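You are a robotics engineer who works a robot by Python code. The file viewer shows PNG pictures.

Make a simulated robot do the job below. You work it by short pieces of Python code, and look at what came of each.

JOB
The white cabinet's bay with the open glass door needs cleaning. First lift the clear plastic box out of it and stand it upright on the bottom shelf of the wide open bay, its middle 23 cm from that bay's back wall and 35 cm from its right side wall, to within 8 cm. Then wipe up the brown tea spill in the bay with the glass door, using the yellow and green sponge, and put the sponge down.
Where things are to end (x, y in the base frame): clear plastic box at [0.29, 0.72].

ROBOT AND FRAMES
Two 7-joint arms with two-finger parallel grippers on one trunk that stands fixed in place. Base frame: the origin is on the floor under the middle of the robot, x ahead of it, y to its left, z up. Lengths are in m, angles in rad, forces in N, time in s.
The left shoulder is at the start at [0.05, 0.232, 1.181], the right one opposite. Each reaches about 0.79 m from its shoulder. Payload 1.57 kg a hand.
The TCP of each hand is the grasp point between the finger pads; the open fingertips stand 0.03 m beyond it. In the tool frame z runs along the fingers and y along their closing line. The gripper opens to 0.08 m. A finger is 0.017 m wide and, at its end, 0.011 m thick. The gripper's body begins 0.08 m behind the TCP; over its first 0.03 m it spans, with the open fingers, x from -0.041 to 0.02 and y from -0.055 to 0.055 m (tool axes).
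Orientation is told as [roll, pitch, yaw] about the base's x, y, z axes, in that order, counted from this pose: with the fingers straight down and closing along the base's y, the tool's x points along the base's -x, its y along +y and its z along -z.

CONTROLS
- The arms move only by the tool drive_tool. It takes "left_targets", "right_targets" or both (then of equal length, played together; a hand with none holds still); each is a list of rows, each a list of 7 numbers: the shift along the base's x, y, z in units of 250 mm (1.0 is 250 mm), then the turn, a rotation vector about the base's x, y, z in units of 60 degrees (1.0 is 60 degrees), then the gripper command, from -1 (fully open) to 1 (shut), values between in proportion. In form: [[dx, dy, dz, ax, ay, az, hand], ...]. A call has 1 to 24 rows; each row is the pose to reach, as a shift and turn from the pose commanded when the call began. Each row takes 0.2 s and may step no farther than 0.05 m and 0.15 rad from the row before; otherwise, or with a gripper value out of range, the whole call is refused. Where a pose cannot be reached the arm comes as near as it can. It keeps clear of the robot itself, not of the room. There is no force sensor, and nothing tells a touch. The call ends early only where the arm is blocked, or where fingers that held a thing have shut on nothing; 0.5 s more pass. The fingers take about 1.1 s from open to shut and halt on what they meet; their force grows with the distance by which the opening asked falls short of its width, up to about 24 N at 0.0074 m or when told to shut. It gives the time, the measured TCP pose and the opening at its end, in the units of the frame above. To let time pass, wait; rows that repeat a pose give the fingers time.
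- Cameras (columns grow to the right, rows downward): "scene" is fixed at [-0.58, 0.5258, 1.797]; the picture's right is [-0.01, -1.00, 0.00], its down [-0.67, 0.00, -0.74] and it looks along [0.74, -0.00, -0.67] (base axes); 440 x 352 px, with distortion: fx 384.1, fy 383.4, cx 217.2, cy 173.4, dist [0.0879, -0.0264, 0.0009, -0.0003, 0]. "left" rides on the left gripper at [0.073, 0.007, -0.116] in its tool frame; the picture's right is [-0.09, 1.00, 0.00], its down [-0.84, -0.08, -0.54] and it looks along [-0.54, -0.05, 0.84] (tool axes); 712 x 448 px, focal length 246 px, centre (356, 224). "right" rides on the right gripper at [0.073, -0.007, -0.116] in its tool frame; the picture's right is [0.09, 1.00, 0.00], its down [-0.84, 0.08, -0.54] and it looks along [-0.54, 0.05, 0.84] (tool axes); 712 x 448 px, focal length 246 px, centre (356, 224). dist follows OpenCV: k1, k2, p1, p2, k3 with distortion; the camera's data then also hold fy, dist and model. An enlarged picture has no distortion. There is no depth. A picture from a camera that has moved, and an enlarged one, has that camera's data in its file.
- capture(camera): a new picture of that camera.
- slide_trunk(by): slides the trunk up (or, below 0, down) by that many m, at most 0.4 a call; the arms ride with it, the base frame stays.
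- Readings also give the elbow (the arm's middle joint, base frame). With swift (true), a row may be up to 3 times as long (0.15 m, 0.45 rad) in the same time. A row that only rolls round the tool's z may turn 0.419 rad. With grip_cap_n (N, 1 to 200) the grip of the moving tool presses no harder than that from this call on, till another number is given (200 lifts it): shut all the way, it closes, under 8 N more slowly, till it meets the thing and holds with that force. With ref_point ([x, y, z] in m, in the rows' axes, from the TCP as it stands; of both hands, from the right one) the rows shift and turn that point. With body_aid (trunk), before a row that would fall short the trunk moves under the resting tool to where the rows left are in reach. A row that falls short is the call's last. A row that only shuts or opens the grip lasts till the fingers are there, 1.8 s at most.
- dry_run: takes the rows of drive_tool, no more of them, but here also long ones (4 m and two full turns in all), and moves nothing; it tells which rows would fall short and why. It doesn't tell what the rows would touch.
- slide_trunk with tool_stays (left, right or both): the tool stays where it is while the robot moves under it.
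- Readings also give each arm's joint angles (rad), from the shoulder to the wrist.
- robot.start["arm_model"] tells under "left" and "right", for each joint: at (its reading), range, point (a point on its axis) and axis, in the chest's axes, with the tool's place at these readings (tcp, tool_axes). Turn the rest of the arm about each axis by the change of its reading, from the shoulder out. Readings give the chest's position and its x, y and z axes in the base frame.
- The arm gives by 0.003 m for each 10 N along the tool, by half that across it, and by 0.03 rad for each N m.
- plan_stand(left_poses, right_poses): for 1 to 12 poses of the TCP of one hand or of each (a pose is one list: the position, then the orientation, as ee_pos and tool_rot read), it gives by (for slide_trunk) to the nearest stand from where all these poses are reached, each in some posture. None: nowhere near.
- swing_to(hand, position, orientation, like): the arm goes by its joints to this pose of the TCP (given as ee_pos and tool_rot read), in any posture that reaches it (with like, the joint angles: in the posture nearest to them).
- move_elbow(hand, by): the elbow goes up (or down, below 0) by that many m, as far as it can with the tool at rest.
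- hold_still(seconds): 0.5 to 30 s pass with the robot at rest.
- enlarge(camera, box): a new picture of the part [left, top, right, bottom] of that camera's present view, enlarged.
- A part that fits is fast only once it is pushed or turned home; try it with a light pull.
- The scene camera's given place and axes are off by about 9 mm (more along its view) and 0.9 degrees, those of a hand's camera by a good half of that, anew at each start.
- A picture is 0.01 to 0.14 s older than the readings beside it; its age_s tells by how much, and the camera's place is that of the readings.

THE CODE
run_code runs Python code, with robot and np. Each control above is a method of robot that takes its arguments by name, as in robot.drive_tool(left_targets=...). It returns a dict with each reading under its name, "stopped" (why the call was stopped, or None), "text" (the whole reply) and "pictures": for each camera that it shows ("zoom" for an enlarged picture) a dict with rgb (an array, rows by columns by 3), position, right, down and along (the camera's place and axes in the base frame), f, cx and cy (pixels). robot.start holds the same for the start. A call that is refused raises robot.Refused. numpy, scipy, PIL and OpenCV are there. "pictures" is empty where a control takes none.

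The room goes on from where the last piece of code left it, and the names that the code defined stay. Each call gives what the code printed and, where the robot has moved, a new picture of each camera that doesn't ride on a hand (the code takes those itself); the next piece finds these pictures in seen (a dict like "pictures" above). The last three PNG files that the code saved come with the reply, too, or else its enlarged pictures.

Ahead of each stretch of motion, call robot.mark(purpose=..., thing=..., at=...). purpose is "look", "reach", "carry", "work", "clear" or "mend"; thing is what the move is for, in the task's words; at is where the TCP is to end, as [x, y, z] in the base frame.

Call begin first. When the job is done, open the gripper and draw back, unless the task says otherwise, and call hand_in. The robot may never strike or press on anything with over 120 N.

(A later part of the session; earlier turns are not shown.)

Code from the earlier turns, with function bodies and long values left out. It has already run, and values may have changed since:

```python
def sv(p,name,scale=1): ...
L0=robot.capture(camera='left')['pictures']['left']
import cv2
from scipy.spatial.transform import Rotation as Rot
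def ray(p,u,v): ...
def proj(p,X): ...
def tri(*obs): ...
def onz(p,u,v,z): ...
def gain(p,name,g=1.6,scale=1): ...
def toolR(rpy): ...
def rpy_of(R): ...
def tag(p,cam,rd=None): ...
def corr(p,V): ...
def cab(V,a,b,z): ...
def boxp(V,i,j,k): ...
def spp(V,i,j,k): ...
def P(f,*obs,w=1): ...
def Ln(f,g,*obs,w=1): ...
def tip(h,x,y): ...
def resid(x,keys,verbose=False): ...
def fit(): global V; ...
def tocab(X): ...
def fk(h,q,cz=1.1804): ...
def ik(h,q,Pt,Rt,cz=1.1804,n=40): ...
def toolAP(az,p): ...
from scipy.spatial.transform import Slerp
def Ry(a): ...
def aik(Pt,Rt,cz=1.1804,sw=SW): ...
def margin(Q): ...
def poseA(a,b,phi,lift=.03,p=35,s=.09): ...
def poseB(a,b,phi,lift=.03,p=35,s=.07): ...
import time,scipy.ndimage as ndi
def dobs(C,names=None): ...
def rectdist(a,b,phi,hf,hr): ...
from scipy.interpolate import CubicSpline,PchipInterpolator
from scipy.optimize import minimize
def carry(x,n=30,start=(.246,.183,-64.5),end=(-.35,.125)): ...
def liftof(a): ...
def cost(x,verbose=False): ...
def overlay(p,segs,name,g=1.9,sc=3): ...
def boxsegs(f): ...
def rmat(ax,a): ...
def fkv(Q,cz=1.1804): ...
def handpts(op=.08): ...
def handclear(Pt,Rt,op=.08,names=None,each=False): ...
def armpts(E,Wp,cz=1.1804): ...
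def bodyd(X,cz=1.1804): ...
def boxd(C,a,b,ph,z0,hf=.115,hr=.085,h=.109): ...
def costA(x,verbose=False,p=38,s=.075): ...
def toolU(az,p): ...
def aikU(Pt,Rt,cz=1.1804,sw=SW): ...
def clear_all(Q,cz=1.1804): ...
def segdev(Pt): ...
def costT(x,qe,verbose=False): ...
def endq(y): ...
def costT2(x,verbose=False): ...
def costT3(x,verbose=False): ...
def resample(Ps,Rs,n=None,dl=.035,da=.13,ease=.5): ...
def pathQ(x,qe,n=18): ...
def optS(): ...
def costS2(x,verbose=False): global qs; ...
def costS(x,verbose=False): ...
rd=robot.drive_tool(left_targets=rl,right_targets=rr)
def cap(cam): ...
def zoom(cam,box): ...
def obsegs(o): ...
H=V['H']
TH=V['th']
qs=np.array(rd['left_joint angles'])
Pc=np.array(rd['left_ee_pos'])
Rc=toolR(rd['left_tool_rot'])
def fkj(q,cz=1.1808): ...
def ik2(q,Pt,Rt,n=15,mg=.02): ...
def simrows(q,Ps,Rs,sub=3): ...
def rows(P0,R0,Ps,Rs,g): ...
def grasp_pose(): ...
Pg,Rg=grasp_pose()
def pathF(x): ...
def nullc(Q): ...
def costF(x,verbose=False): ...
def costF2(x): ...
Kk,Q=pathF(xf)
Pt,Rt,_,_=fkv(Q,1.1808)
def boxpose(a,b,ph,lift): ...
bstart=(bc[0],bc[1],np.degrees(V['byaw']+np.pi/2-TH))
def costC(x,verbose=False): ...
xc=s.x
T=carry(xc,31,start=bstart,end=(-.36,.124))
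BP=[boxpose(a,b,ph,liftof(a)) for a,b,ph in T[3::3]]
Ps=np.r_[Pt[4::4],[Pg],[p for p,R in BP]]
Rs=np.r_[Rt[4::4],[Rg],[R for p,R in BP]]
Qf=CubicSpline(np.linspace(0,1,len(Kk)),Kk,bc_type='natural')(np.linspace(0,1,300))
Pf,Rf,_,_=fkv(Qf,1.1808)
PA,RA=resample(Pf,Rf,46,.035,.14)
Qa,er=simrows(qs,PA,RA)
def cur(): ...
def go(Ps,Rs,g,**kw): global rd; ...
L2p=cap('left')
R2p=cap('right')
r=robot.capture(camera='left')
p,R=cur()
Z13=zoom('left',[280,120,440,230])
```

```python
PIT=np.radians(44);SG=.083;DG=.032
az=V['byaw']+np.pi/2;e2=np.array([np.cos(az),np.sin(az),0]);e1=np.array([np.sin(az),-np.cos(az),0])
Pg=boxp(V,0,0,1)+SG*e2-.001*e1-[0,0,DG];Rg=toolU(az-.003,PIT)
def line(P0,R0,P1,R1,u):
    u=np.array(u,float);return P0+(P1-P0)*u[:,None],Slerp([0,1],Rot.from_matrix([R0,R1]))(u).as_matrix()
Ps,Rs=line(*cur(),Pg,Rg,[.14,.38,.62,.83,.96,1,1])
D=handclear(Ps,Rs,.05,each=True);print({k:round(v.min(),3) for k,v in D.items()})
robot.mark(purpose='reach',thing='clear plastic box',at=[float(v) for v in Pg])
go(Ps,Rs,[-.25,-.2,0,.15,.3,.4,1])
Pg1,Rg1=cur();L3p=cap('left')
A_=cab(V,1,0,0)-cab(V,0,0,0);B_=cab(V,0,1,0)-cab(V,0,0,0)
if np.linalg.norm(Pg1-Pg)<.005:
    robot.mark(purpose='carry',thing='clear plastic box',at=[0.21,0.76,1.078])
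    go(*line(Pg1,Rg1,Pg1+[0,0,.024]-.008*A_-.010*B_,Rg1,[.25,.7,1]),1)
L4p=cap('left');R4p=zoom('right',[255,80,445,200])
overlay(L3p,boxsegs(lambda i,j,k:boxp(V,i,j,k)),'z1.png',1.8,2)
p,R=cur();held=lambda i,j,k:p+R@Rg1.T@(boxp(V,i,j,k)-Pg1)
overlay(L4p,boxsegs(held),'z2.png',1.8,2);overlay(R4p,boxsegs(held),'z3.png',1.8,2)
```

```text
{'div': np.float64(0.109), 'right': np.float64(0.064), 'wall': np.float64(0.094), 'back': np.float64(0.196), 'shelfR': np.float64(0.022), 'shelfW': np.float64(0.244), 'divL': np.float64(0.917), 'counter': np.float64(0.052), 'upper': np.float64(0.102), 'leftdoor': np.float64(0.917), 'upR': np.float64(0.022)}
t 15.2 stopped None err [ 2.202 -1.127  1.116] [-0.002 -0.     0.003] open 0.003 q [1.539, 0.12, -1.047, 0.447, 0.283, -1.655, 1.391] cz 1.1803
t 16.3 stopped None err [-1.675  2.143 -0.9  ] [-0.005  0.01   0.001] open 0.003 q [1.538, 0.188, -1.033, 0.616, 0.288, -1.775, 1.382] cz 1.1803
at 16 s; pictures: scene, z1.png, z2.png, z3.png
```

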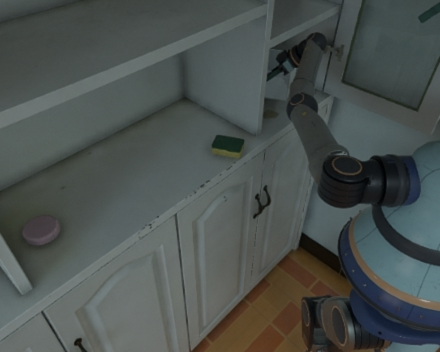

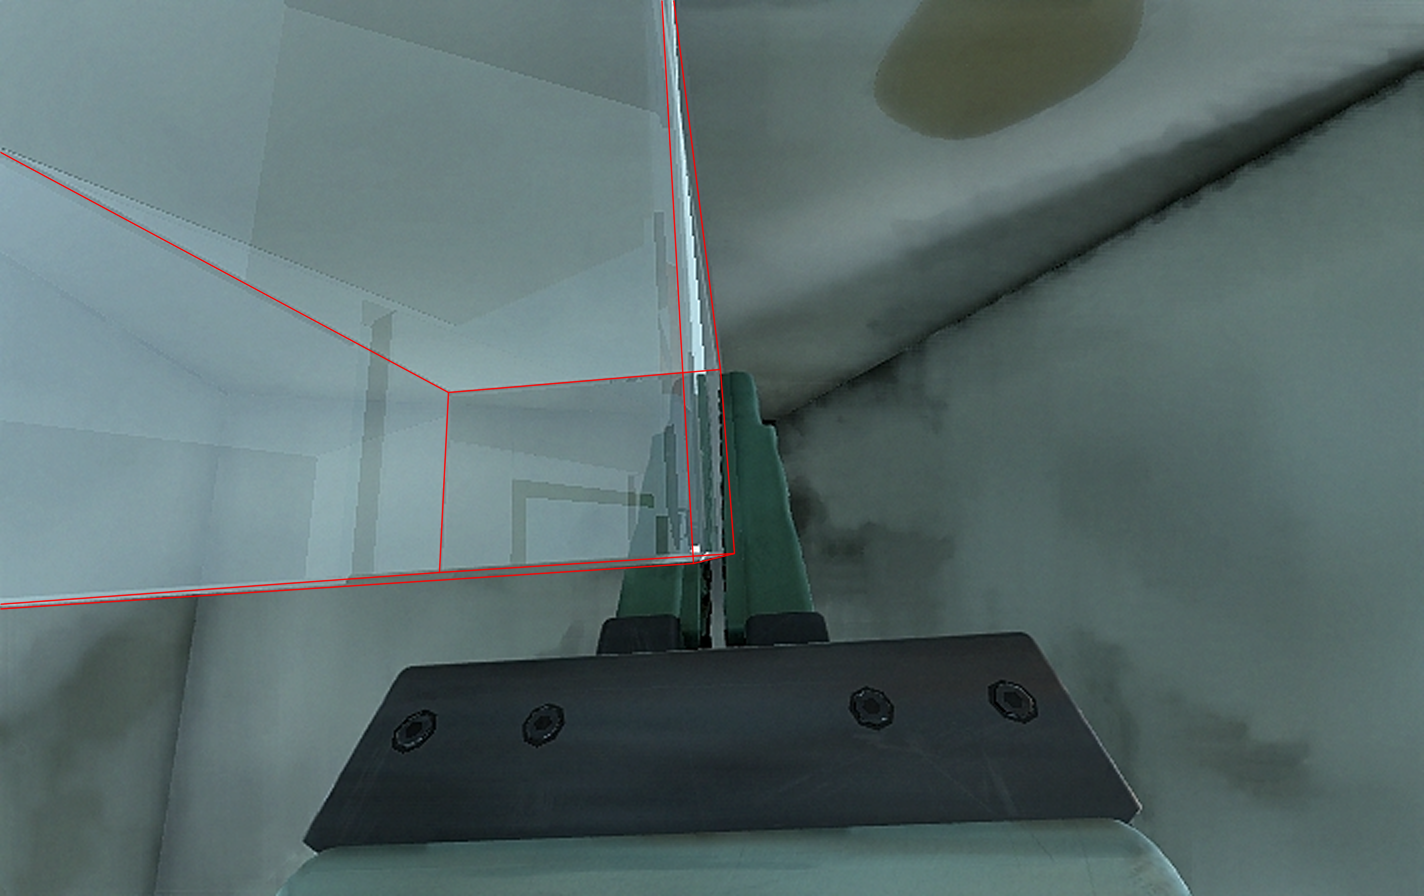

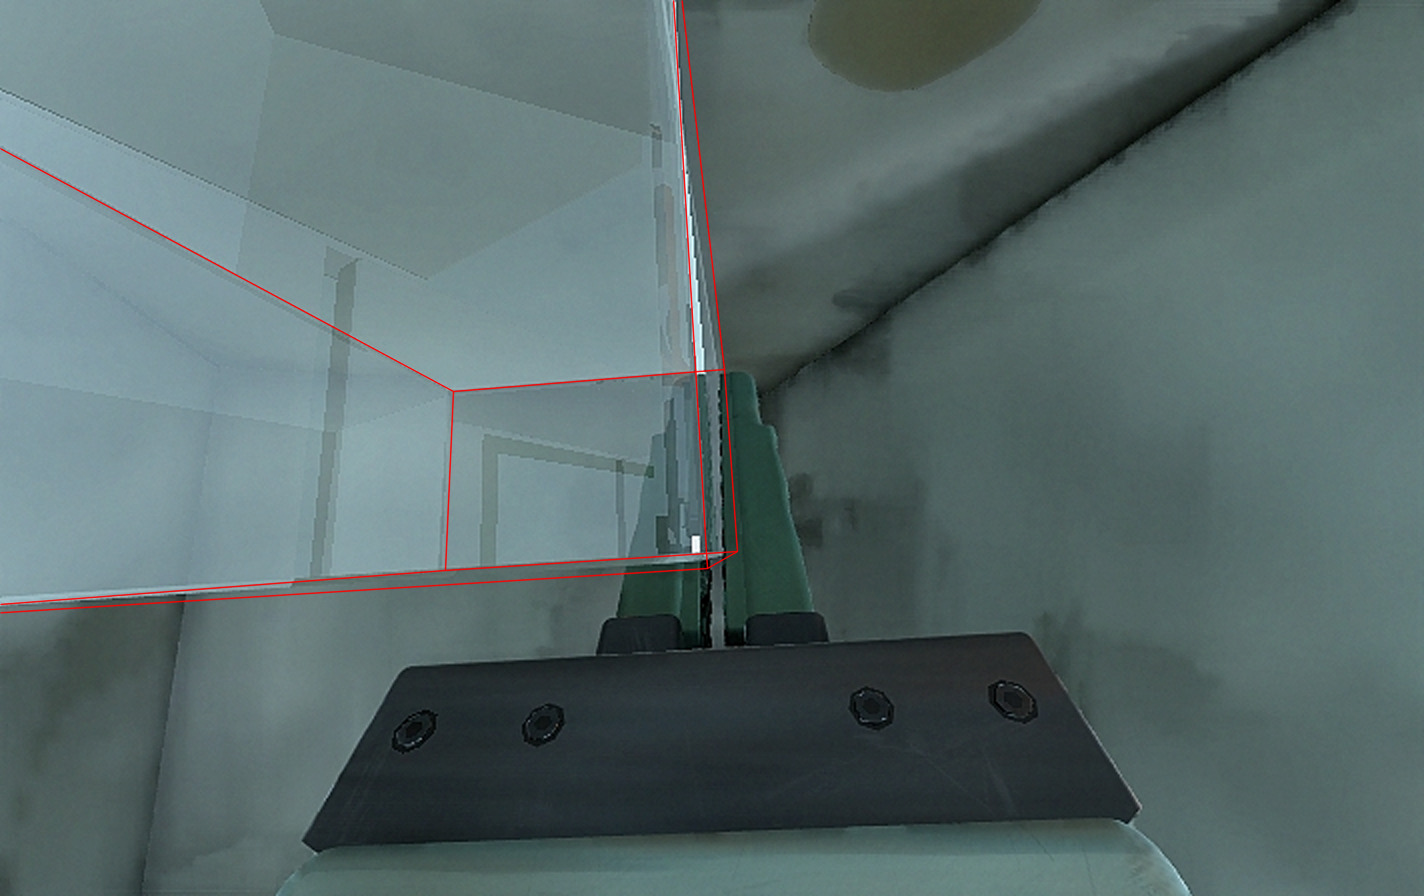

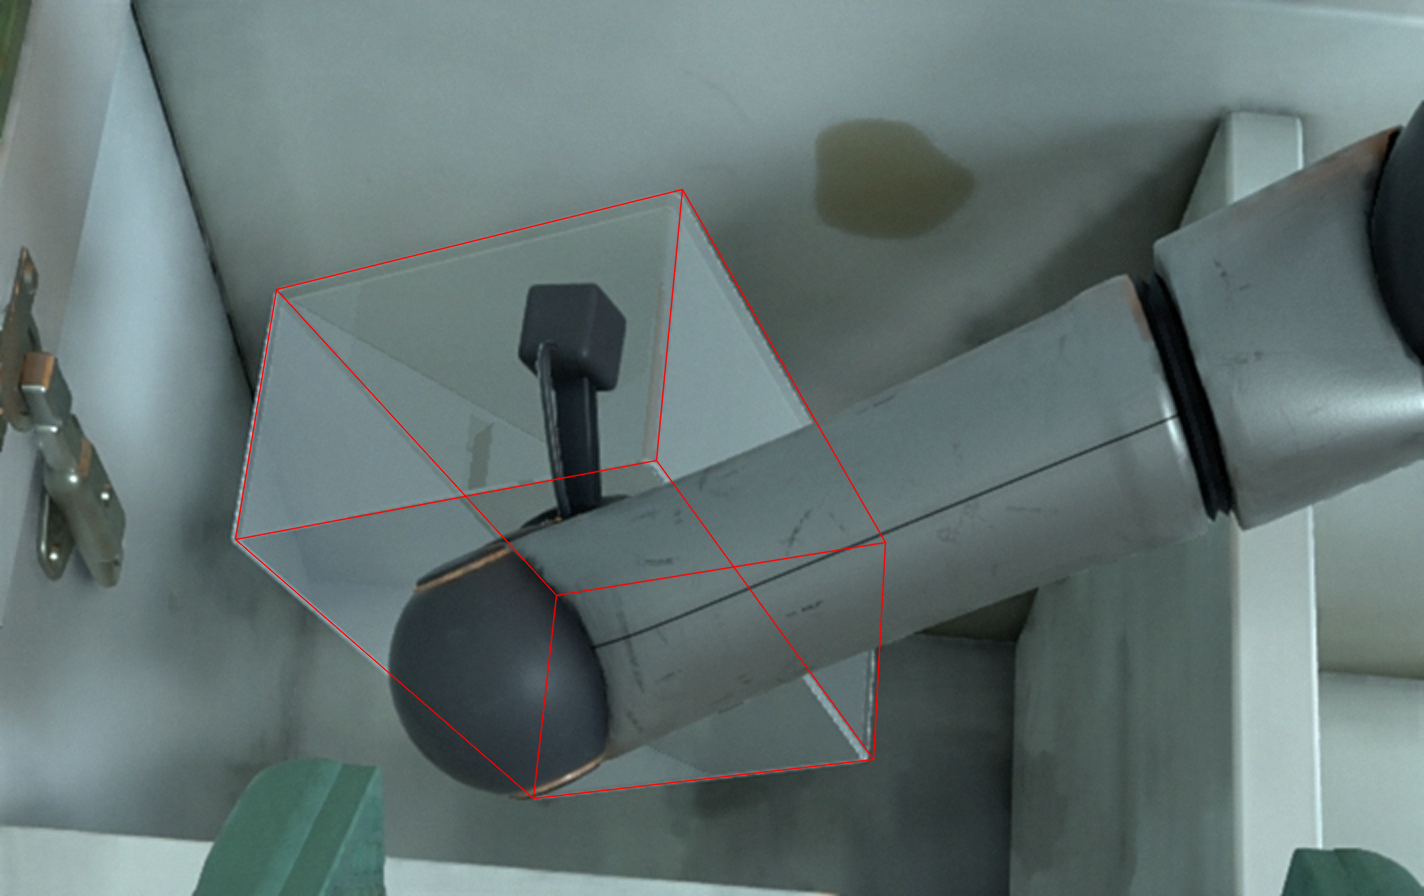

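```python
Pc,Rc=cur();qg=np.array(rd['left_joint angles']);bc=tocab(held(.5,.5,0));bstart=(bc[0],bc[1],25.5);print(bstart,Pg1,Pc,boxpose(*bstart,.024)[0])
def liftof(a):return np.interp(a,[-.36,-.27,.08,.24],[.025,.06,.06,.024])
s=minimize(costC,xc,method='BFGS',options=dict(maxiter=25,eps=3e-4));xc=s.x;print(s.fun);costC(xc,True)
T=carry(xc,120,start=bstart,end=(-.356,.124))
lf=ndi.gaussian_filter1d(liftof(T[:,0]),3,mode='nearest')
BP=[boxpose(a,b,ph,l) for (a,b,ph),l in zip(T,lf)]
Pk=np.array([p for p,R in BP]);Rk=np.array([R for p,R in BP]);Pk+=(Pc-Pk[0])*np.clip(1-np.arange(120)/20,0,1)[:,None]
PC,RC=resample(Pk,Rk,None,.032,.105);print(len(PC))
spts=np.array([tocab(spp(V,i,j,1)) for i in(-1,0,1) for j in(-1,0,1)])
print('sponge clearance',min(boxd(spts,a,b,ph,H+l).min() for (a,b,ph),l in zip(T,lf)))
D=handclear(PC,RC,0,each=True);print({k:round(v.min(),3) for k,v in D.items()})
print(robot.dry_run(left_targets=rows(Pc,Rc,PC[::-2][::-1],RC[::-2][::-1],1))['text'])
```

```text
(np.float64(0.23484834063820012), np.float64(0.1730245474623224), 25.5) [0.672 0.334 1.079] [0.657 0.334 1.102] [0.657 0.334 1.102]
5.329172224346325
[ 0.235  0.173 25.5  ] [0.029 0.487 0.112 0.082 0.122 0.008] 0.22 [ 1.53  0.2  -1.03  0.65  0.29 -1.78  1.39] 0.0
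[ 0.229  0.13  15.327] [0.048 0.442 0.086 0.079 0.144 0.036] 0.14 [ 1.54  0.47 -1.27  1.17  0.6  -1.86  1.49] 0.0001
[0.223 0.088 5.285] [0.072 0.403 0.064 0.078 0.152 0.057] 0.13 [ 1.51  0.62 -1.24  1.49  0.65 -1.88  1.46] 0.0
[ 0.216  0.047 -4.493] [0.08  0.369 0.046 0.078 0.157 0.068] 0.15 [ 1.48  0.74 -1.2   1.72  0.7  -1.86  1.41] 0.0
[  0.208   0.01  -13.877] [0.072 0.342 0.038 0.079 0.162 0.085] 0.2 [ 1.46  0.84 -1.17  1.9   0.77 -1.81  1.35] 0.0
[  0.198  -0.024 -22.733] [0.069 0.316 0.037 0.082 0.166 0.098] 0.27 [ 1.44  0.94 -1.14  2.03  0.83 -1.73  1.27] 0.0
[  0.186  -0.053 -30.931] [0.072 0.282 0.04  0.083 0.17  0.111] 0.36 [ 1.42  1.03 -1.1   2.13  0.91 -1.65  1.18] 0.0
[  0.172  -0.076 -38.374] [0.076 0.244 0.043 0.083 0.173 0.12 ] 0.31 [ 1.4   1.13 -1.06  2.2   1.   -1.55  1.08] 0.0
[  0.156  -0.095 -45.107] [0.073 0.213 0.045 0.083 0.176 0.122] 0.27 [ 1.39  1.23 -1.02  2.25  1.09 -1.45  0.96] 0.0
[  0.138  -0.11  -51.212] [0.07  0.187 0.045 0.083 0.178 0.124] 0.24 [ 1.38  1.33 -0.99  2.27  1.2  -1.35  0.83] 0.0
[  0.118  -0.122 -56.768] [0.067 0.167 0.046 0.083 0.18  0.127] 0.23 [ 1.37  1.44 -0.96  2.29  1.33 -1.25  0.68] 0.0
[  0.096  -0.132 -61.856] [0.064 0.151 0.05  0.083 0.18  0.133] 0.23 [ 1.36  1.54 -0.95  2.28  1.47 -1.17  0.51] 0.0
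[  0.073  -0.141 -66.557] [0.063 0.14  0.055 0.083 0.18  0.134] 0.24 [ 1.36  1.64 -0.94  2.28  1.61 -1.11  0.33] 0.0
[  0.049  -0.15  -70.901] [0.064 0.132 0.06  0.083 0.179 0.129] 0.25 [ 1.36  1.74 -0.96  2.27  1.75 -1.06  0.15] 0.0
[  0.024  -0.157 -74.719] [0.066 0.107 0.066 0.083 0.178 0.125] 0.26 [ 1.37  1.83 -0.99  2.25  1.9  -1.03 -0.04] 0.0
[ -0.002  -0.163 -77.792] [0.068 0.085 0.076 0.083 0.175 0.121] 0.28 [ 1.39  1.91 -1.02  2.24  2.02 -1.04 -0.22] 0.0
[ -0.028  -0.166 -79.9  ] [0.069 0.07  0.089 0.083 0.172 0.118] 0.3 [ 1.43  1.99 -1.06  2.21  2.12 -1.07 -0.36] 0.0
[ -0.053  -0.166 -80.824] [0.067 0.062 0.104 0.078 0.168 0.116] 0.33 [ 1.46  2.06 -1.1   2.19  2.19 -1.11 -0.48] 0.0
[ -0.079  -0.162 -80.345] [0.059 0.061 0.122 0.076 0.165 0.115] 0.36 [ 1.48  2.12 -1.13  2.15  2.23 -1.15 -0.57] 0.0
[ -0.103  -0.154 -78.316] [0.048 0.066 0.142 0.076 0.161 0.114] 0.38 [ 1.5   2.18 -1.16  2.11  2.25 -1.19 -0.63] 0.0
[ -0.127  -0.141 -74.881] [0.048 0.076 0.164 0.082 0.157 0.113] 0.33 [ 1.51  2.24 -1.17  2.07  2.26 -1.21 -0.67] 0.0
[ -0.151  -0.125 -70.255] [0.069 0.089 0.188 0.083 0.154 0.113] 0.28 [ 1.52  2.28 -1.19  2.02  2.25 -1.22 -0.68] 0.0
[ -0.174  -0.105 -64.656] [0.088 0.104 0.213 0.083 0.152 0.113] 0.25 [ 1.51  2.32 -1.2   1.96  2.23 -1.22 -0.68] 0.0
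[ -0.197  -0.083 -58.3  ] [0.096 0.122 0.241 0.083 0.151 0.112] 0.22 [ 1.5   2.35 -1.2   1.91  2.2  -1.2  -0.66] 0.0
[ -0.22   -0.058 -51.403] [0.093 0.143 0.269 0.083 0.15  0.111] 0.2 [ 1.48  2.36 -1.21  1.86  2.17 -1.17 -0.62] 0.0
[ -0.243  -0.03  -44.154] [0.102 0.167 0.299 0.083 0.151 0.109] 0.19 [ 1.46  2.37 -1.21  1.8   2.13 -1.12 -0.56] 0.0
[ -0.266  -0.002 -36.635] [0.13  0.194 0.327 0.083 0.153 0.106] 0.2 [ 1.42  2.37 -1.22  1.75  2.08 -1.07 -0.49] 0.0
[ -0.29    0.029 -28.899] [0.16  0.226 0.348 0.083 0.155 0.107] 0.2 [ 1.39  2.36 -1.24  1.7   2.02 -0.99 -0.4 ] 0.0
[ -0.313   0.06  -21.001] [0.155 0.26  0.364 0.083 0.158 0.109] 0.22 [ 1.34  2.34 -1.27  1.66  1.96 -0.91 -0.29] 0.0
[ -0.337   0.092 -12.995] [0.13  0.299 0.38  0.083 0.163 0.111] 0.25 [ 1.28  2.31 -1.29  1.61  1.88 -0.82 -0.15] 0.0
[-0.36   0.124 -4.935] [0.107 0.34  0.394 0.083 0.168 0.113] 0.3 [ 1.2   2.27 -1.3   1.55  1.8  -0.75  0.01] 0.0
37
sponge clearance 0.026516977516815896
{'div': np.float64(0.037), 'right': np.float64(0.118), 'wall': np.float64(0.148), 'back': np.float64(0.224), 'shelfR': np.float64(0.015), 'shelfW': np.float64(0.107), 'divL': np.float64(0.276), 'counter': np.float64(0.077), 'upper': np.float64(0.107), 'leftdoor': np.float64(0.276), 'upR': np.float64(0.015)}
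every row is in reach
at 16 s; pictures: scene
```

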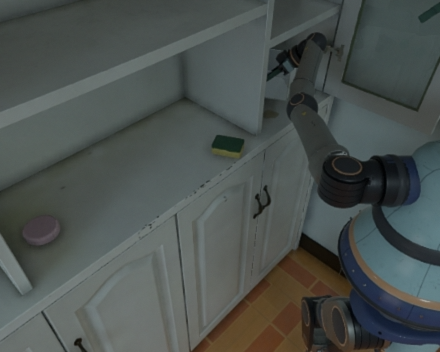

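```python
CMD=None
def go(Ps,Rs,g,base=None,**kw):
    global rd,CMD
    rw=rows(*(base or CMD),Ps,Rs,g);t=robot.dry_run(left_targets=rw)['text']
    if t!='every row is in reach':raise RuntimeError(t)
    rd=robot.drive_tool(left_targets=rw,**kw);p,R=cur();CMD=(np.array(Ps[-1]),np.array(Rs[-1]))
    print('t',rd['t'],'stopped',rd['stopped'],'err',(p-Ps[-1])*1000,Rot.from_matrix(R@Rs[-1].T).as_rotvec(),'open',rd['left_opening'],'q',rd['left_joint angles'],'cz',rd['chest position'][2])
    if rd['stopped']:raise RuntimeError(rd['text'])
im=T[:,2].argmin();P_1,R_1=resample(Pk[:im+1],Rk[:im+1],None,.032,.105,.4);print(len(P_1))
Pend,Rend=boxpose(*T[-1],0)
robot.mark(purpose='carry',thing='clear plastic box',at=[float(v) for v in Pend])
go(P_1,R_1,1,base=cur())
L5p=cap('left');S5=zoom('scene',[150,60,370,236]);p,R=cur()
overlay(L5p,boxsegs(held),'z2.png',1.8,1);overlay(S5,boxsegs(held),'z3.png',1.8,2)
```

```text
21
t 21.7 stopped None err [-0.071 -1.826  1.816] [-0.008 -0.001 -0.007] open 0.003 q [1.265, 2.119, -1.002, 2.175, 2.302, -1.03, -0.588] cz 1.1817
at 22 s; pictures: scene, z2.png, z3.png
```

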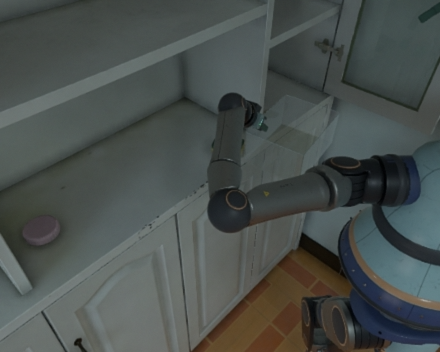

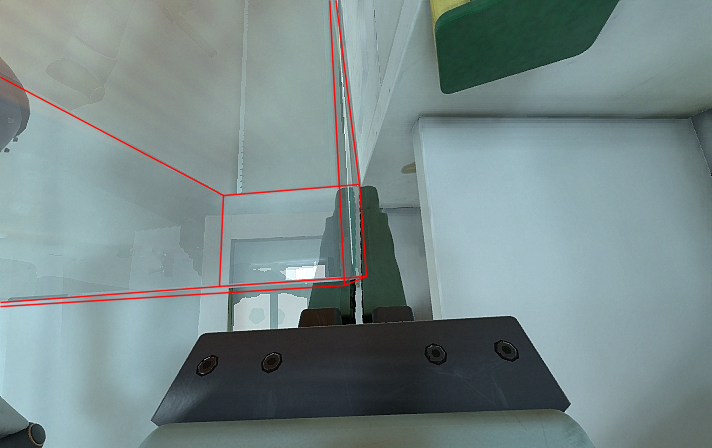

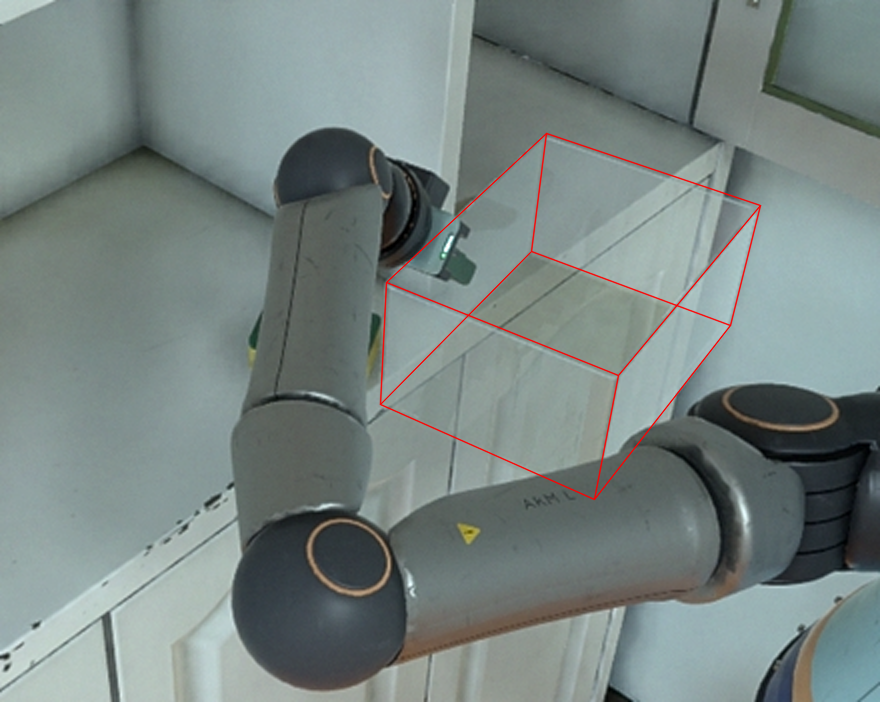

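```python
P_2,R_2=resample(Pk[im:],Rk[im:],None,.032,.105,.4)
Pset=Pend.copy();Pset[2]=Pg1[2]-.001
P_2=np.r_[P_2,[Pset+[0,0,.011],Pset+[0,0,.003],Pset]];R_2=np.r_[R_2,[Rend]*3]
Qs,er=simrows(rd['left_joint angles'],P_2,R_2);_,_,E,Wp=fkv(Qs);U,F=armpts(E,Wp);dm=[]
for i in range(len(P_2)):
    p,R=P_2[i],R_2[i];c=tocab(held(.5,.5,0));ph=np.degrees(np.arctan2(R[1,2],R[0,2])-TH);dm.append(boxd(tocab(np.r_[U[i],F[i]]),c[0],c[1],ph,c[2]).min()-.045)
print(len(P_2),er.max(),margin(Qs).min(),min(dm));assert min(dm)>.04
go(P_2,R_2,1)
L6p=cap('left');S6=zoom('scene',[40,70,260,246]);R6=zoom('right',[440,70,660,210]);p,R=cur();print(held(.5,.5,0),tocab(held(.5,.5,0)))
overlay(L6p,boxsegs(held),'z1.png',1.8,1);overlay(S6,boxsegs(held),'z2.png',1.8,2);overlay(R6,boxsegs(held),'z3.png',1.8,2)
```

```text
20 1.1133603213704193e-05 0.1483357422422089 0.08049482428091494
t 26.2 stopped None err [ 1.316 -2.08   0.9  ] [-0.001 -0.002 -0.006] open 0.003 q [0.942, 2.302, -1.356, 1.587, 2.03, -0.504, -0.058] cz 1.1811
[0.294 0.715 1.001] [-0.353  0.123  1.001]
at 26 s; pictures: scene, z1.png, z2.png, z3.png
```

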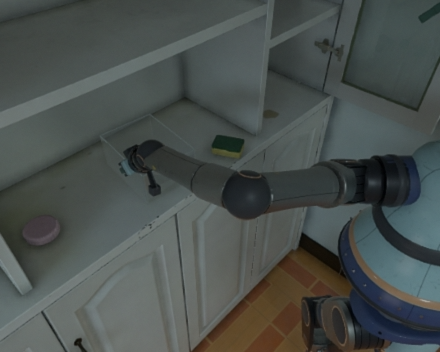

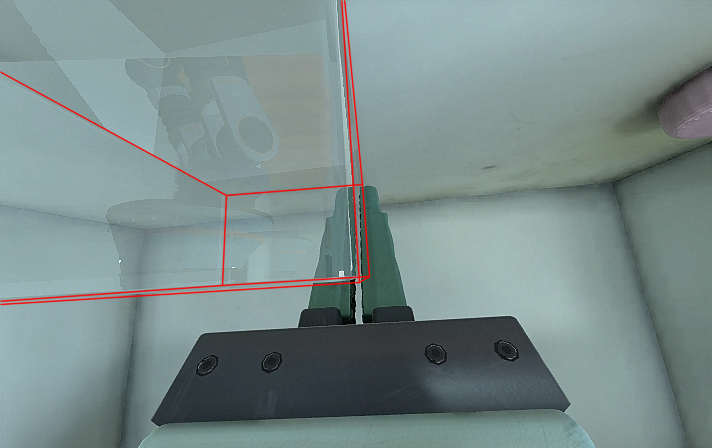

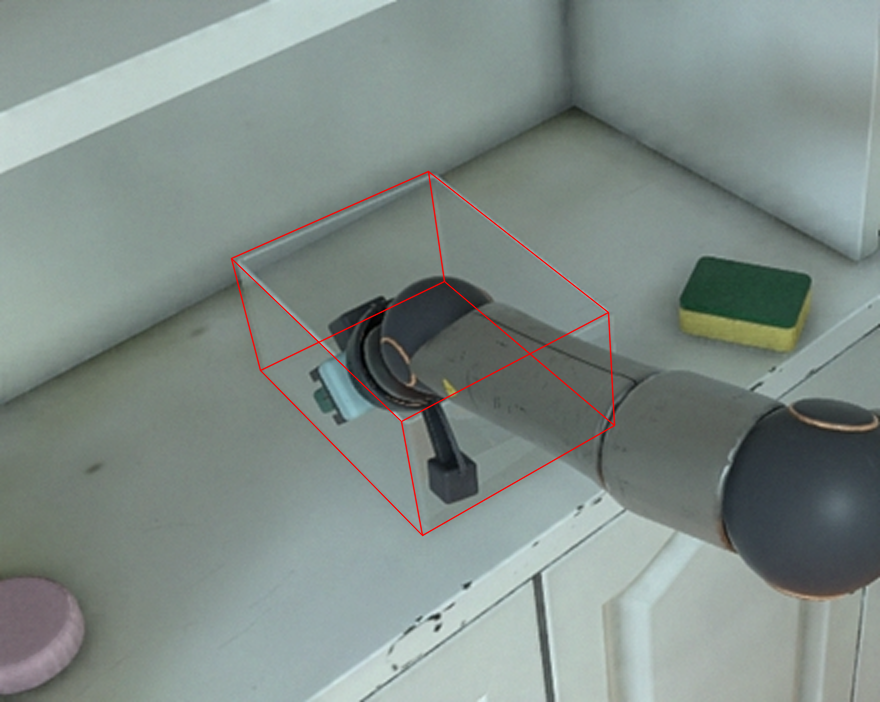

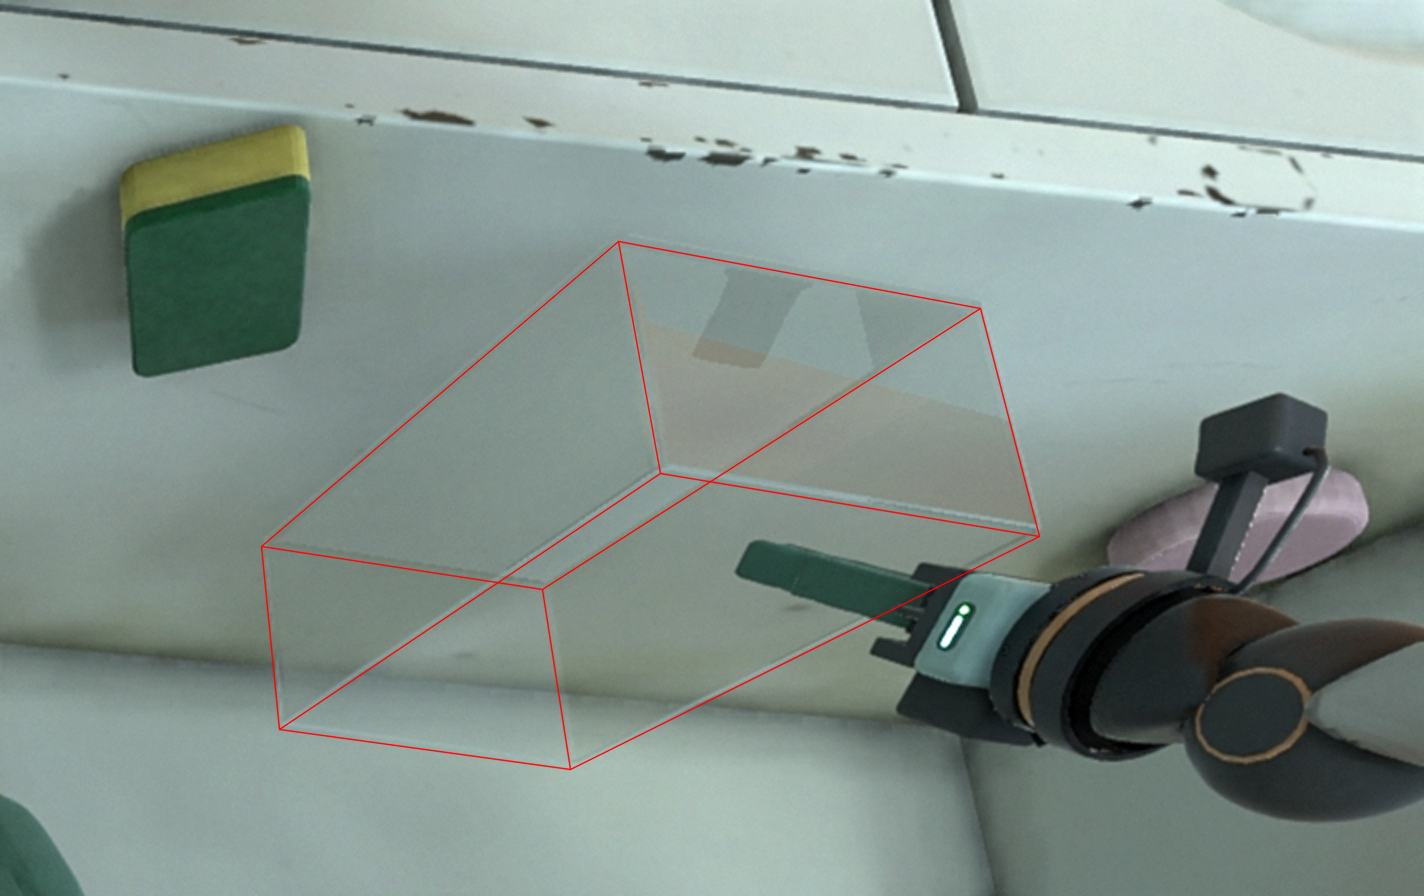

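```python
Pb,Rb=cur();BOXF=lambda i,j,k:Pb+Rb@Rg1.T@(boxp(V,i,j,k)-Pg1)
bcF=tocab(BOXF(.5,.5,0));phF=np.degrees(np.arctan2(Rb[1,2],Rb[0,2])-TH)
Z14=zoom('right',[255,55,445,175]);gain(Z14,'z1.png',1.9,2)
def spillmask(z):
    a=cv2.GaussianBlur(z['rgb'].astype(np.float32),(0,0),1.2);return (a[...,0]+1)/(a[...,2]+1)
m=(spillmask(Z14)>1.15).astype(np.uint8);cs=max(cv2.findContours(m,cv2.RETR_EXTERNAL,cv2.CHAIN_APPROX_NONE)[0],key=cv2.contourArea)[:,0]
SP=tocab(np.array([onz(corr(Z14,V),u,v,H) for u,v in cs]));print('spill',SP.mean(0),SP.min(0),SP.max(0))
saz=V['syaw']+np.pi/2
def sponge_pose(c,az,p,lift=0,gap=.008):
    R=toolU(az,p);f=np.array([np.cos(az),np.sin(az),0])
    return np.array([c[0],c[1],H+gap+.03*np.sin(p)+.0085*np.cos(p)+lift])-.02*np.cos(p)*f,R
sw=np.radians(np.arange(30,151,15.));print(np.degrees(sw))
for pd in(45,55,65,75):
    for nm,c,a_,l in(('sponge',spp(V,0,0,0),saz,0),('sp+5',spp(V,0,0,0),saz,.05),('round',cab(V,.01,-.08,0),TH,.025),('spill',cab(V,.13,.04,0),TH,0),('spill-30',cab(V,.13,.04,0),TH-.5,0)):
        Pt,Rt=sponge_pose(c,a_,np.radians(pd),l);r=aikU(Pt,Rt,1.181,sw);print(pd,nm.ljust(9),margin(r[0]).round(2),tocab(r[2]),handclear(Pt[None],Rt[None],.064,('div','shelfR')))
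```

```text
spill [0.136 0.048 1.001] [0.109 0.026 1.001] [0.156 0.07  1.001]
[ 30.  45.  60.  75.  90. 105. 120. 135. 150.]
45 sponge    [-0.54 -0.48 -0.29  0.06  0.07 -0.1  -0.22 -0.28 -0.27] [-0.044 -0.126  1.185] [0.043]
45 sp+5      [-0.53 -0.49 -0.32 -0.    0.02 -0.17 -0.31 -0.4  -0.4 ] [-0.044 -0.126  1.235] [0.043]
45 round     [-0.21 -0.05  0.11  0.11  0.   -0.19 -0.35 -0.44 -0.44] [ 0.01  -0.243  1.21 ] [0.07]
45 spill     [-0.15  0.07  0.33  0.47  0.32  0.19  0.1   0.05  0.05] [ 0.13  -0.123  1.185] [0.049]
45 spill-30  [-0.32 -0.12  0.15  0.52  0.63  0.57  0.44  0.34  0.26] [ 0.052 -0.103  1.185] [0.015]
55 sponge    [-0.46 -0.56 -0.4  -0.1   0.17 -0.02 -0.19 -0.31 -0.36] [-0.058 -0.099  1.211] [0.043]
55 sp+5      [-0.46 -0.56 -0.4  -0.13  0.11 -0.09 -0.27 -0.41 -0.48] [-0.058 -0.099  1.261] [0.043]
55 round     [-0.29 -0.12  0.12  0.2   0.12 -0.1  -0.3  -0.45 -0.53] [ 0.01  -0.212  1.236] [0.07]
55 spill     [-0.17  0.06  0.33  0.54  0.37  0.22  0.1   0.01 -0.03] [ 0.13  -0.092  1.211] [0.047]
55 spill-30  [-0.31 -0.09  0.18  0.54  0.68  0.51  0.35  0.23  0.13] [ 0.067 -0.076  1.211] [0.016]
65 sponge    [-0.4  -0.52 -0.48 -0.22  0.26  0.05 -0.14 -0.3  -0.41] [-0.074 -0.068  1.23 ] [0.043]
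65 sp+5      [-0.4  -0.53 -0.46 -0.22  0.19 -0.02 -0.22 -0.39 -0.51] [-0.074 -0.068  1.28 ] [0.043]
65 round     [-0.36 -0.19  0.05  0.31  0.21 -0.02 -0.24 -0.43 -0.57] [ 0.01  -0.177  1.255] [0.07]
65 spill     [-0.18  0.05  0.33  0.57  0.4   0.24  0.1  -0.   -0.07] [ 0.13  -0.057  1.23 ] [0.041]
65 spill-30  [-0.28 -0.05  0.23  0.57  0.61  0.43  0.27  0.14  0.03] [ 0.083 -0.045  1.23 ] [0.02]
75 sponge    [-0.35 -0.48 -0.52 -0.28  0.31  0.1  -0.1  -0.28 -0.42] [-0.092 -0.035  1.243] [0.048]
75 sp+5      [-0.35 -0.49 -0.5  -0.27  0.24  0.03 -0.18 -0.36 -0.51] [-0.092 -0.035  1.293] [0.048]
75 round     [-0.41 -0.24  0.    0.37  0.27  0.04 -0.18 -0.39 -0.57] [ 0.01  -0.14   1.268] [0.068]
75 spill     [-0.19  0.05  0.33  0.55  0.39  0.24  0.11 -0.01 -0.09] [ 0.13  -0.02   1.243] [0.01]
75 spill-30  [-0.25 -0.    0.28  0.61  0.51  0.35  0.2   0.07 -0.04] [ 0.101 -0.012  1.243] [0.007]
at 26 s; pictures: z1.png
```

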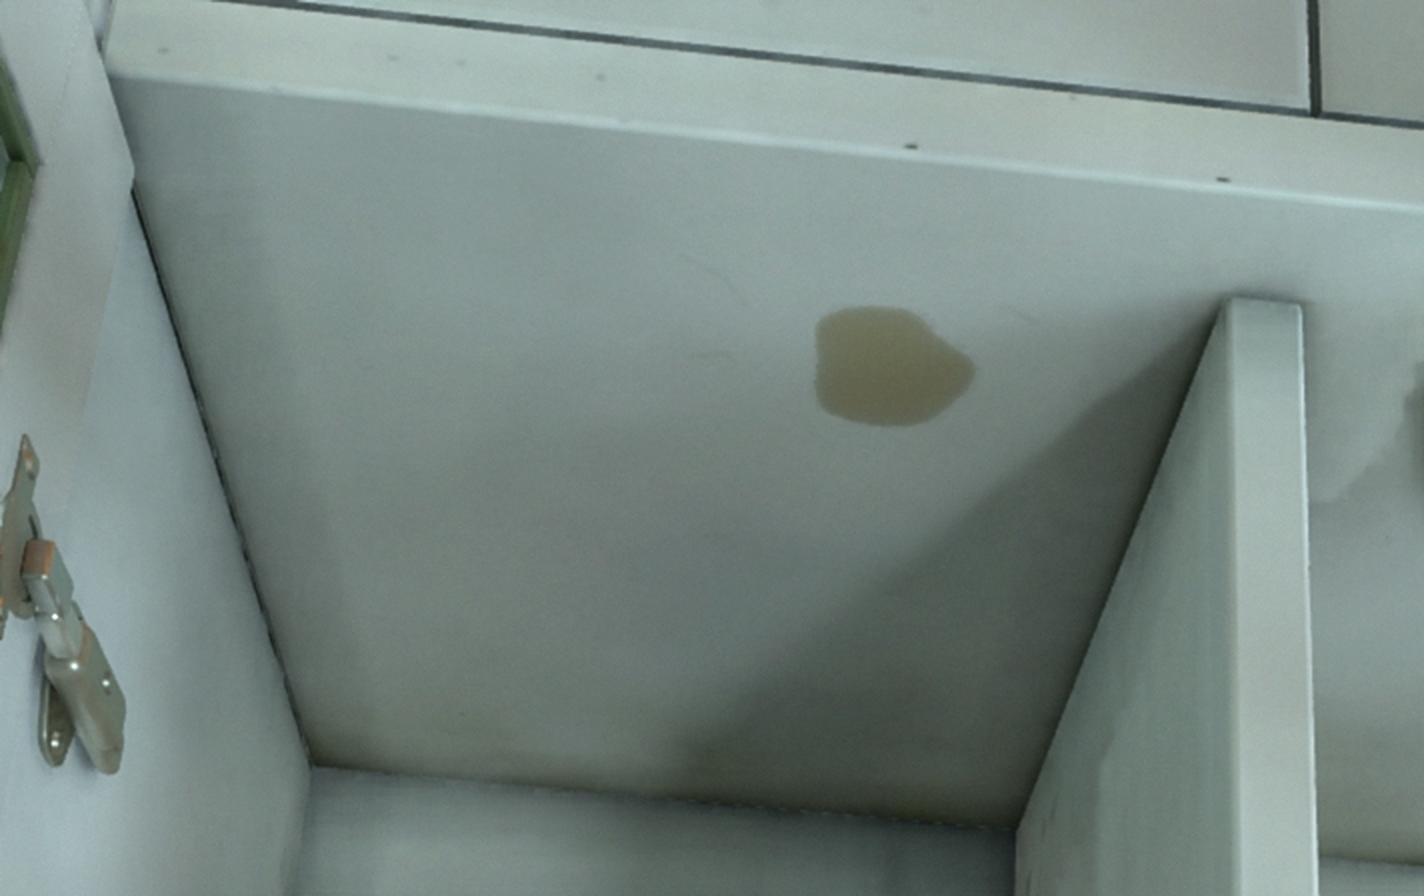

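```python
PS=np.radians(65);Psg,Rsg=sponge_pose(spp(V,0,0,0),saz,PS);cg=tocab(Psg);phS=np.degrees(saz-TH);c0=tocab(CMD[0]);print(c0,cg,phS)
def spl(Wp,n=120):
    Wp=np.array(Wp,float);d=np.linalg.norm(np.diff(Wp*[1,1,1,1/400,1/400],axis=0),axis=1);t=np.r_[0,np.cumsum(d)]
    T=PchipInterpolator(t,Wp)(np.linspace(0,t[-1],n))
    return np.array([cab(V,*w[:3]) for w in T]),np.array([toolU(TH+np.radians(w[3]),np.radians(w[4])) for w in T])
ph0=T[-1,2]
Pk2,Rk2=spl([[*c0,ph0,44],[c0[0]-.001,c0[1]-.025,1.135,ph0,47],[-.385,.05,1.168,-1,54],[-.24,.02,1.16,12,64],[cg[0]-.012,cg[1]-.005,1.10,phS-2,66],[cg[0],cg[1]-.002,1.068,phS,65],[*cg,phS,65]])
P_3,R_3=resample(Pk2,Rk2,None,.034,.1,.6);print(len(P_3))
Qs,er=simrows(rd['left_joint angles'],P_3,R_3);hp=handpts();X=P_3[:,None]+np.einsum('nij,kj->nki',R_3,hp[:,:3])
_,_,E,Wp=fkv(Qs);U,F=armpts(E,Wp)
print(np.c_[Qs,er,tocab(P_3),handclear(P_3,R_3),(boxd(tocab(X),bcF[0],bcF[1],phF,H)-hp[:,3]).min(1),boxd(tocab(F),bcF[0],bcF[1],phF,H).min(1)-.04])
print(robot.dry_run(left_targets=rows(*CMD,P_3,R_3,-1))['text'])
zs=cg[2]
Pk3,Rk3=spl([[*cg,phS,65],[cg[0]+.01,cg[1]-.02,zs+.025,phS-2,65],[-.045,-.09,zs+.032,14,65],[.05,-.096,zs+.032,2,65],[.125,-.02,zs+.03,0,65],[.133,.08,zs+.015,0,65]])
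P_4,R_4=resample(Pk3,Rk3,7)
print(robot.dry_run(left_targets=rows(*CMD,np.r_[P_3,P_4],np.r_[R_3,R_4],-1))['text'])
print(np.c_[simrows(Qs[-1],P_4,R_4)])
```

```text
[-0.442  0.101  1.078] [-0.115  0.011  1.04 ] 27.477594586363193
16
[[ 0.941  2.323 -1.33   1.584  2.042 -0.542 -0.065  0.    -0.442  0.096  1.09   0.065 -0.046  0.105]
 [ 0.925  2.377 -1.249  1.589  2.075 -0.651 -0.074  0.    -0.443  0.083  1.121  0.095 -0.016  0.14 ]
 [ 0.876  2.431 -1.16   1.605  2.106 -0.757 -0.045  0.    -0.435  0.068  1.148  0.071  0.01   0.173]
 [ 0.777  2.48  -1.071  1.668  2.116 -0.801  0.076  0.    -0.409  0.057  1.163  0.056  0.024  0.194]
 [ 0.68   2.524 -0.995  1.739  2.123 -0.82   0.212  0.    -0.379  0.048  1.168  0.049  0.029  0.203]
 [ 0.607  2.545 -0.915  1.803  2.102 -0.852  0.369  0.    -0.348  0.04   1.167  0.046  0.028  0.207]
 [ 0.547  2.545 -0.821  1.852  2.072 -0.904  0.533  0.    -0.317  0.033  1.166  0.043  0.026  0.209]
 [ 0.474  2.545 -0.724  1.889  2.064 -0.948  0.688  0.    -0.286  0.028  1.164  0.041  0.024  0.209]
 [ 0.394  2.545 -0.622  1.916  2.062 -0.983  0.843  0.    -0.254  0.022  1.161  0.04   0.021  0.213]
 [ 0.309  2.545 -0.517  1.941  2.055 -1.009  1.006  0.    -0.223  0.017  1.157  0.043  0.018  0.219]
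 [ 0.212  2.546 -0.419  1.962  2.044 -1.019  1.173  0.    -0.192  0.013  1.147  0.049  0.033  0.224]
 [ 0.106  2.546 -0.325  1.976  2.029 -1.019  1.337  0.    -0.164  0.009  1.132  0.059  0.059  0.228]
 [-0.01   2.546 -0.238  1.982  2.007 -1.008  1.497  0.    -0.138  0.006  1.113  0.069  0.085  0.232]
 [-0.133  2.546 -0.177  1.988  1.955 -0.973  1.655  0.    -0.12   0.007  1.086  0.049  0.105  0.229]
 [-0.233  2.546 -0.176  2.005  1.881 -0.893  1.764  0.    -0.115  0.01   1.053  0.023  0.109  0.214]
 [-0.269  2.543 -0.181  2.011  1.849 -0.859  1.799  0.    -0.115  0.011  1.04   0.01   0.109  0.207]]
every row is in reach
every row is in reach
[[-0.174  2.545 -0.126  2.074  1.874 -0.943  1.784  0.   ]
 [-0.134  2.546  0.06   2.258  1.842 -1.014  1.908  0.   ]
 [-0.314  2.546  0.335  2.204  1.819 -1.066  1.906  0.   ]
 [-0.6    2.546  0.636  2.001  1.759 -1.195  1.867  0.   ]
 [-0.85   2.546  0.815  1.679  1.687 -1.284  1.688  0.   ]
 [-1.007  2.546  0.872  1.372  1.659 -1.272  1.455  0.   ]
 [-1.113  2.546  0.954  1.199  1.622 -1.282  1.33   0.   ]]
at 26 s; pictures: scene
```

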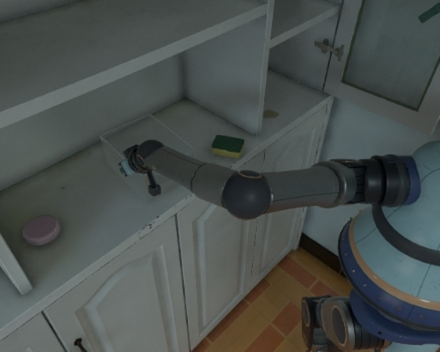

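```python
sw=np.radians(np.arange(-20,100,2.))
def marg2(Pt,Rt,cz=1.181):
    r=aikU(Pt,Rt,cz,sw)
    if r is None:return -9
    Q=r[0].copy();Q[:,0]=(Q[:,0]+2*np.pi)%(2*np.pi)-np.pi;Q[:,1]=np.pi-Q[:,1];Q[:,2]=(Q[:,2]+2*np.pi)%(2*np.pi)-np.pi
    return margin(Q).max()
for pd in(50,55,60,65):
    for ph in(0,-15):
        o=[sponge_pose(cab(V,a,b,0),TH+np.radians(ph),np.radians(pd)) for a,b in[(.133,0),(.133,.05),(.133,.1),(.133,.125),(.16,.1),(.18,.05),(.11,.05)]]
        print(pd,ph,np.array([marg2(*x) for x in o]),'clear',np.array([handclear(x[0][None],x[1][None],.064,('div','shelfR'))[0] for x in o]))
```

```text
50 0 [ 0.045  0.047  0.03   0.008 -0.038 -0.068  0.111] clear [0.057 0.05  0.05  0.05  0.062 0.092 0.027]
50 -15 [0.149 0.149 0.119 0.103 0.059 0.025 0.207] clear [0.049 0.034 0.026 0.024 0.053 0.079 0.012]
55 0 [ 0.065  0.059  0.026  0.006 -0.046 -0.07   0.112] clear [0.057 0.05  0.044 0.039 0.044 0.072 0.027]
55 -15 [0.149 0.142 0.115 0.087 0.04  0.024 0.203] clear [0.047 0.034 0.029 0.026 0.043 0.069 0.011]
60 0 [ 0.071  0.058  0.022 -0.012 -0.053 -0.066  0.114] clear [0.055 0.05  0.029 0.028 0.029 0.053 0.027]
60 -15 [0.141 0.126 0.092 0.06  0.022 0.006 0.187] clear [0.046 0.034 0.029 0.028 0.029 0.05  0.012]
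65 0 [ 0.072  0.05   0.004 -0.037 -0.075 -0.078  0.113] clear [0.052 0.034 0.019 0.019 0.019 0.034 0.027]
65 -15 [ 0.138  0.114  0.064  0.026 -0.005 -0.006  0.169] clear [0.046 0.032 0.019 0.019 0.019 0.032 0.011]
at 26 s; pictures: none, as the robot has not moved
```

```python
PS=np.radians(55);Psg,Rsg=sponge_pose(spp(V,0,0,0),saz,PS);cg=tocab(Psg);zs=cg[2]
Pk2,Rk2=spl([[*c0,ph0,44],[c0[0]-.001,c0[1]-.02,1.135,ph0,46],[-.385,.06,1.17,-1,50],[-.23,.025,1.163,14,54],[cg[0]-.010,cg[1]-.002,1.10,phS-2,55],[cg[0],cg[1]-.001,1.068,phS,55],[*cg,phS,55]])
P_3,R_3=resample(Pk2,Rk2,None,.034,.1,.6);print(len(P_3))
Qs,er=simrows(rd['left_joint angles'],P_3,R_3);X=P_3[:,None]+np.einsum('nij,kj->nki',R_3,hp[:,:3])
print(np.c_[er,tocab(P_3),handclear(P_3,R_3),(boxd(tocab(X),bcF[0],bcF[1],phF,H)-hp[:,3]).min(1)])
def spw(a,b,l,ph):return [*tocab(sponge_pose(cab(V,a,b,0),TH+np.radians(ph),PS,l)[0]),ph,55]
Pk3,Rk3=spl([[*cg,phS,55],spw(-.11,0,.022,phS-3),spw(-.045,-.08,.03,8),spw(.05,-.09,.03,-6),spw(.13,-.02,.028,-12),spw(.14,.115,0,-12)])
P_4,R_4=resample(Pk3,Rk3,7)
print(robot.dry_run(left_targets=rows(*CMD,np.r_[P_3,P_4,[P_4[-1]-.115*B_]],np.r_[R_3,R_4,R_4[-1:]],-1))['text'])
print(np.c_[simrows(Qs[-1],P_4,R_4)])
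```

```text
16
[[ 0.    -0.442  0.097  1.091  0.065 -0.046]
 [ 0.    -0.443  0.086  1.122  0.095 -0.015]
 [ 0.    -0.433  0.074  1.15   0.071  0.013]
 [ 0.    -0.406  0.066  1.166  0.058  0.028]
 [ 0.    -0.375  0.057  1.17   0.056  0.032]
 [ 0.    -0.343  0.049  1.169  0.059  0.031]
 [ 0.    -0.311  0.042  1.168  0.062  0.03 ]
 [ 0.    -0.28   0.035  1.167  0.065  0.028]
 [ 0.    -0.248  0.029  1.165  0.068  0.026]
 [ 0.    -0.217  0.022  1.161  0.072  0.025]
 [ 0.    -0.186  0.016  1.15   0.081  0.039]
 [ 0.    -0.158  0.011  1.134  0.089  0.063]
 [ 0.    -0.134  0.007  1.113  0.064  0.088]
 [ 0.    -0.117  0.006  1.085  0.047  0.105]
 [ 0.    -0.114  0.007  1.052  0.024  0.108]
 [ 0.    -0.114  0.008  1.038  0.01   0.108]]
every row is in reach
[[-0.204  2.545 -0.059  2.206  1.586 -1.003  2.066  0.   ]
 [-0.177  2.546  0.145  2.393  1.566 -1.064  2.125  0.   ]
 [-0.364  2.546  0.414  2.33   1.535 -1.1    2.069  0.   ]
 [-0.632  2.546  0.66   2.105  1.485 -1.169  1.923  0.   ]
 [-0.799  2.546  0.708  1.8    1.47  -1.115  1.674  0.   ]
 [-0.939  2.538  0.697  1.503  1.497 -1.013  1.44   0.   ]
 [-1.027  2.546  0.711  1.329  1.534 -0.965  1.307  0.   ]]
at 26 s; pictures: scene
```

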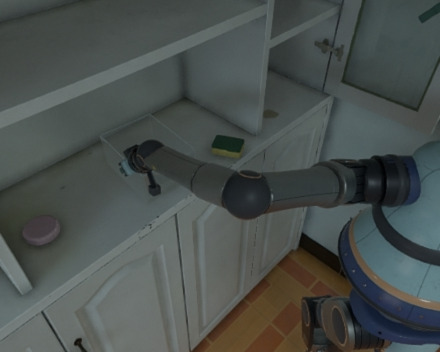

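```python
robot.mark(purpose='clear',thing='clear plastic box',at=[float(v) for v in P_3[2]])
go(np.r_[[CMD[0]],P_3[:3]],np.r_[[CMD[1]],R_3[:3]],[.25,.1,-.1,-.3])
i0=np.linalg.norm(Pk2-P_3[2],axis=1).argmin();i1=60+np.abs(Pk2[60:,2]-1.072).argmin()
P_3b,R_3b=resample(Pk2[i0:i1+1],Rk2[i0:i1+1],None,.036,.1,.55)
robot.mark(purpose='reach',thing='yellow and green sponge',at=[float(v) for v in Psg])
go(P_3b,R_3b,np.interp(np.arange(len(P_3b)),[0,3],[-.5,-1]))
L7p=cap('left');Z15=zoom('left',[256,70,456,230]);p,R=cur()
sg=boxsegs(lambda i,j,k:spp(V,2*i-1,2*j-1,k))
overlay(L7p,sg+boxsegs(BOXF)+obsegs((0,.0273,0,.3534,H,1.6)),'z1.png',1.8,2);overlay(Z15,sg,'z2.png',1.8,2)
```

```text
t 28.0 stopped None err [-1.731 -2.388 -2.214] [ 0.005 -0.01  -0.004] open 0.0521 q [0.901, 2.426, -1.169, 1.62, 2.079, -0.721, -0.03] cz 1.1811
t 30.9 stopped None err [ 2.445 -0.663 -0.937] [ 0.009 -0.008 -0.005] open 0.0797 q [-0.218, 2.283, 0.073, 2.103, 1.487, -1.283, 2.011] cz 1.1808
at 31 s; pictures: scene, z1.png, z2.png
```

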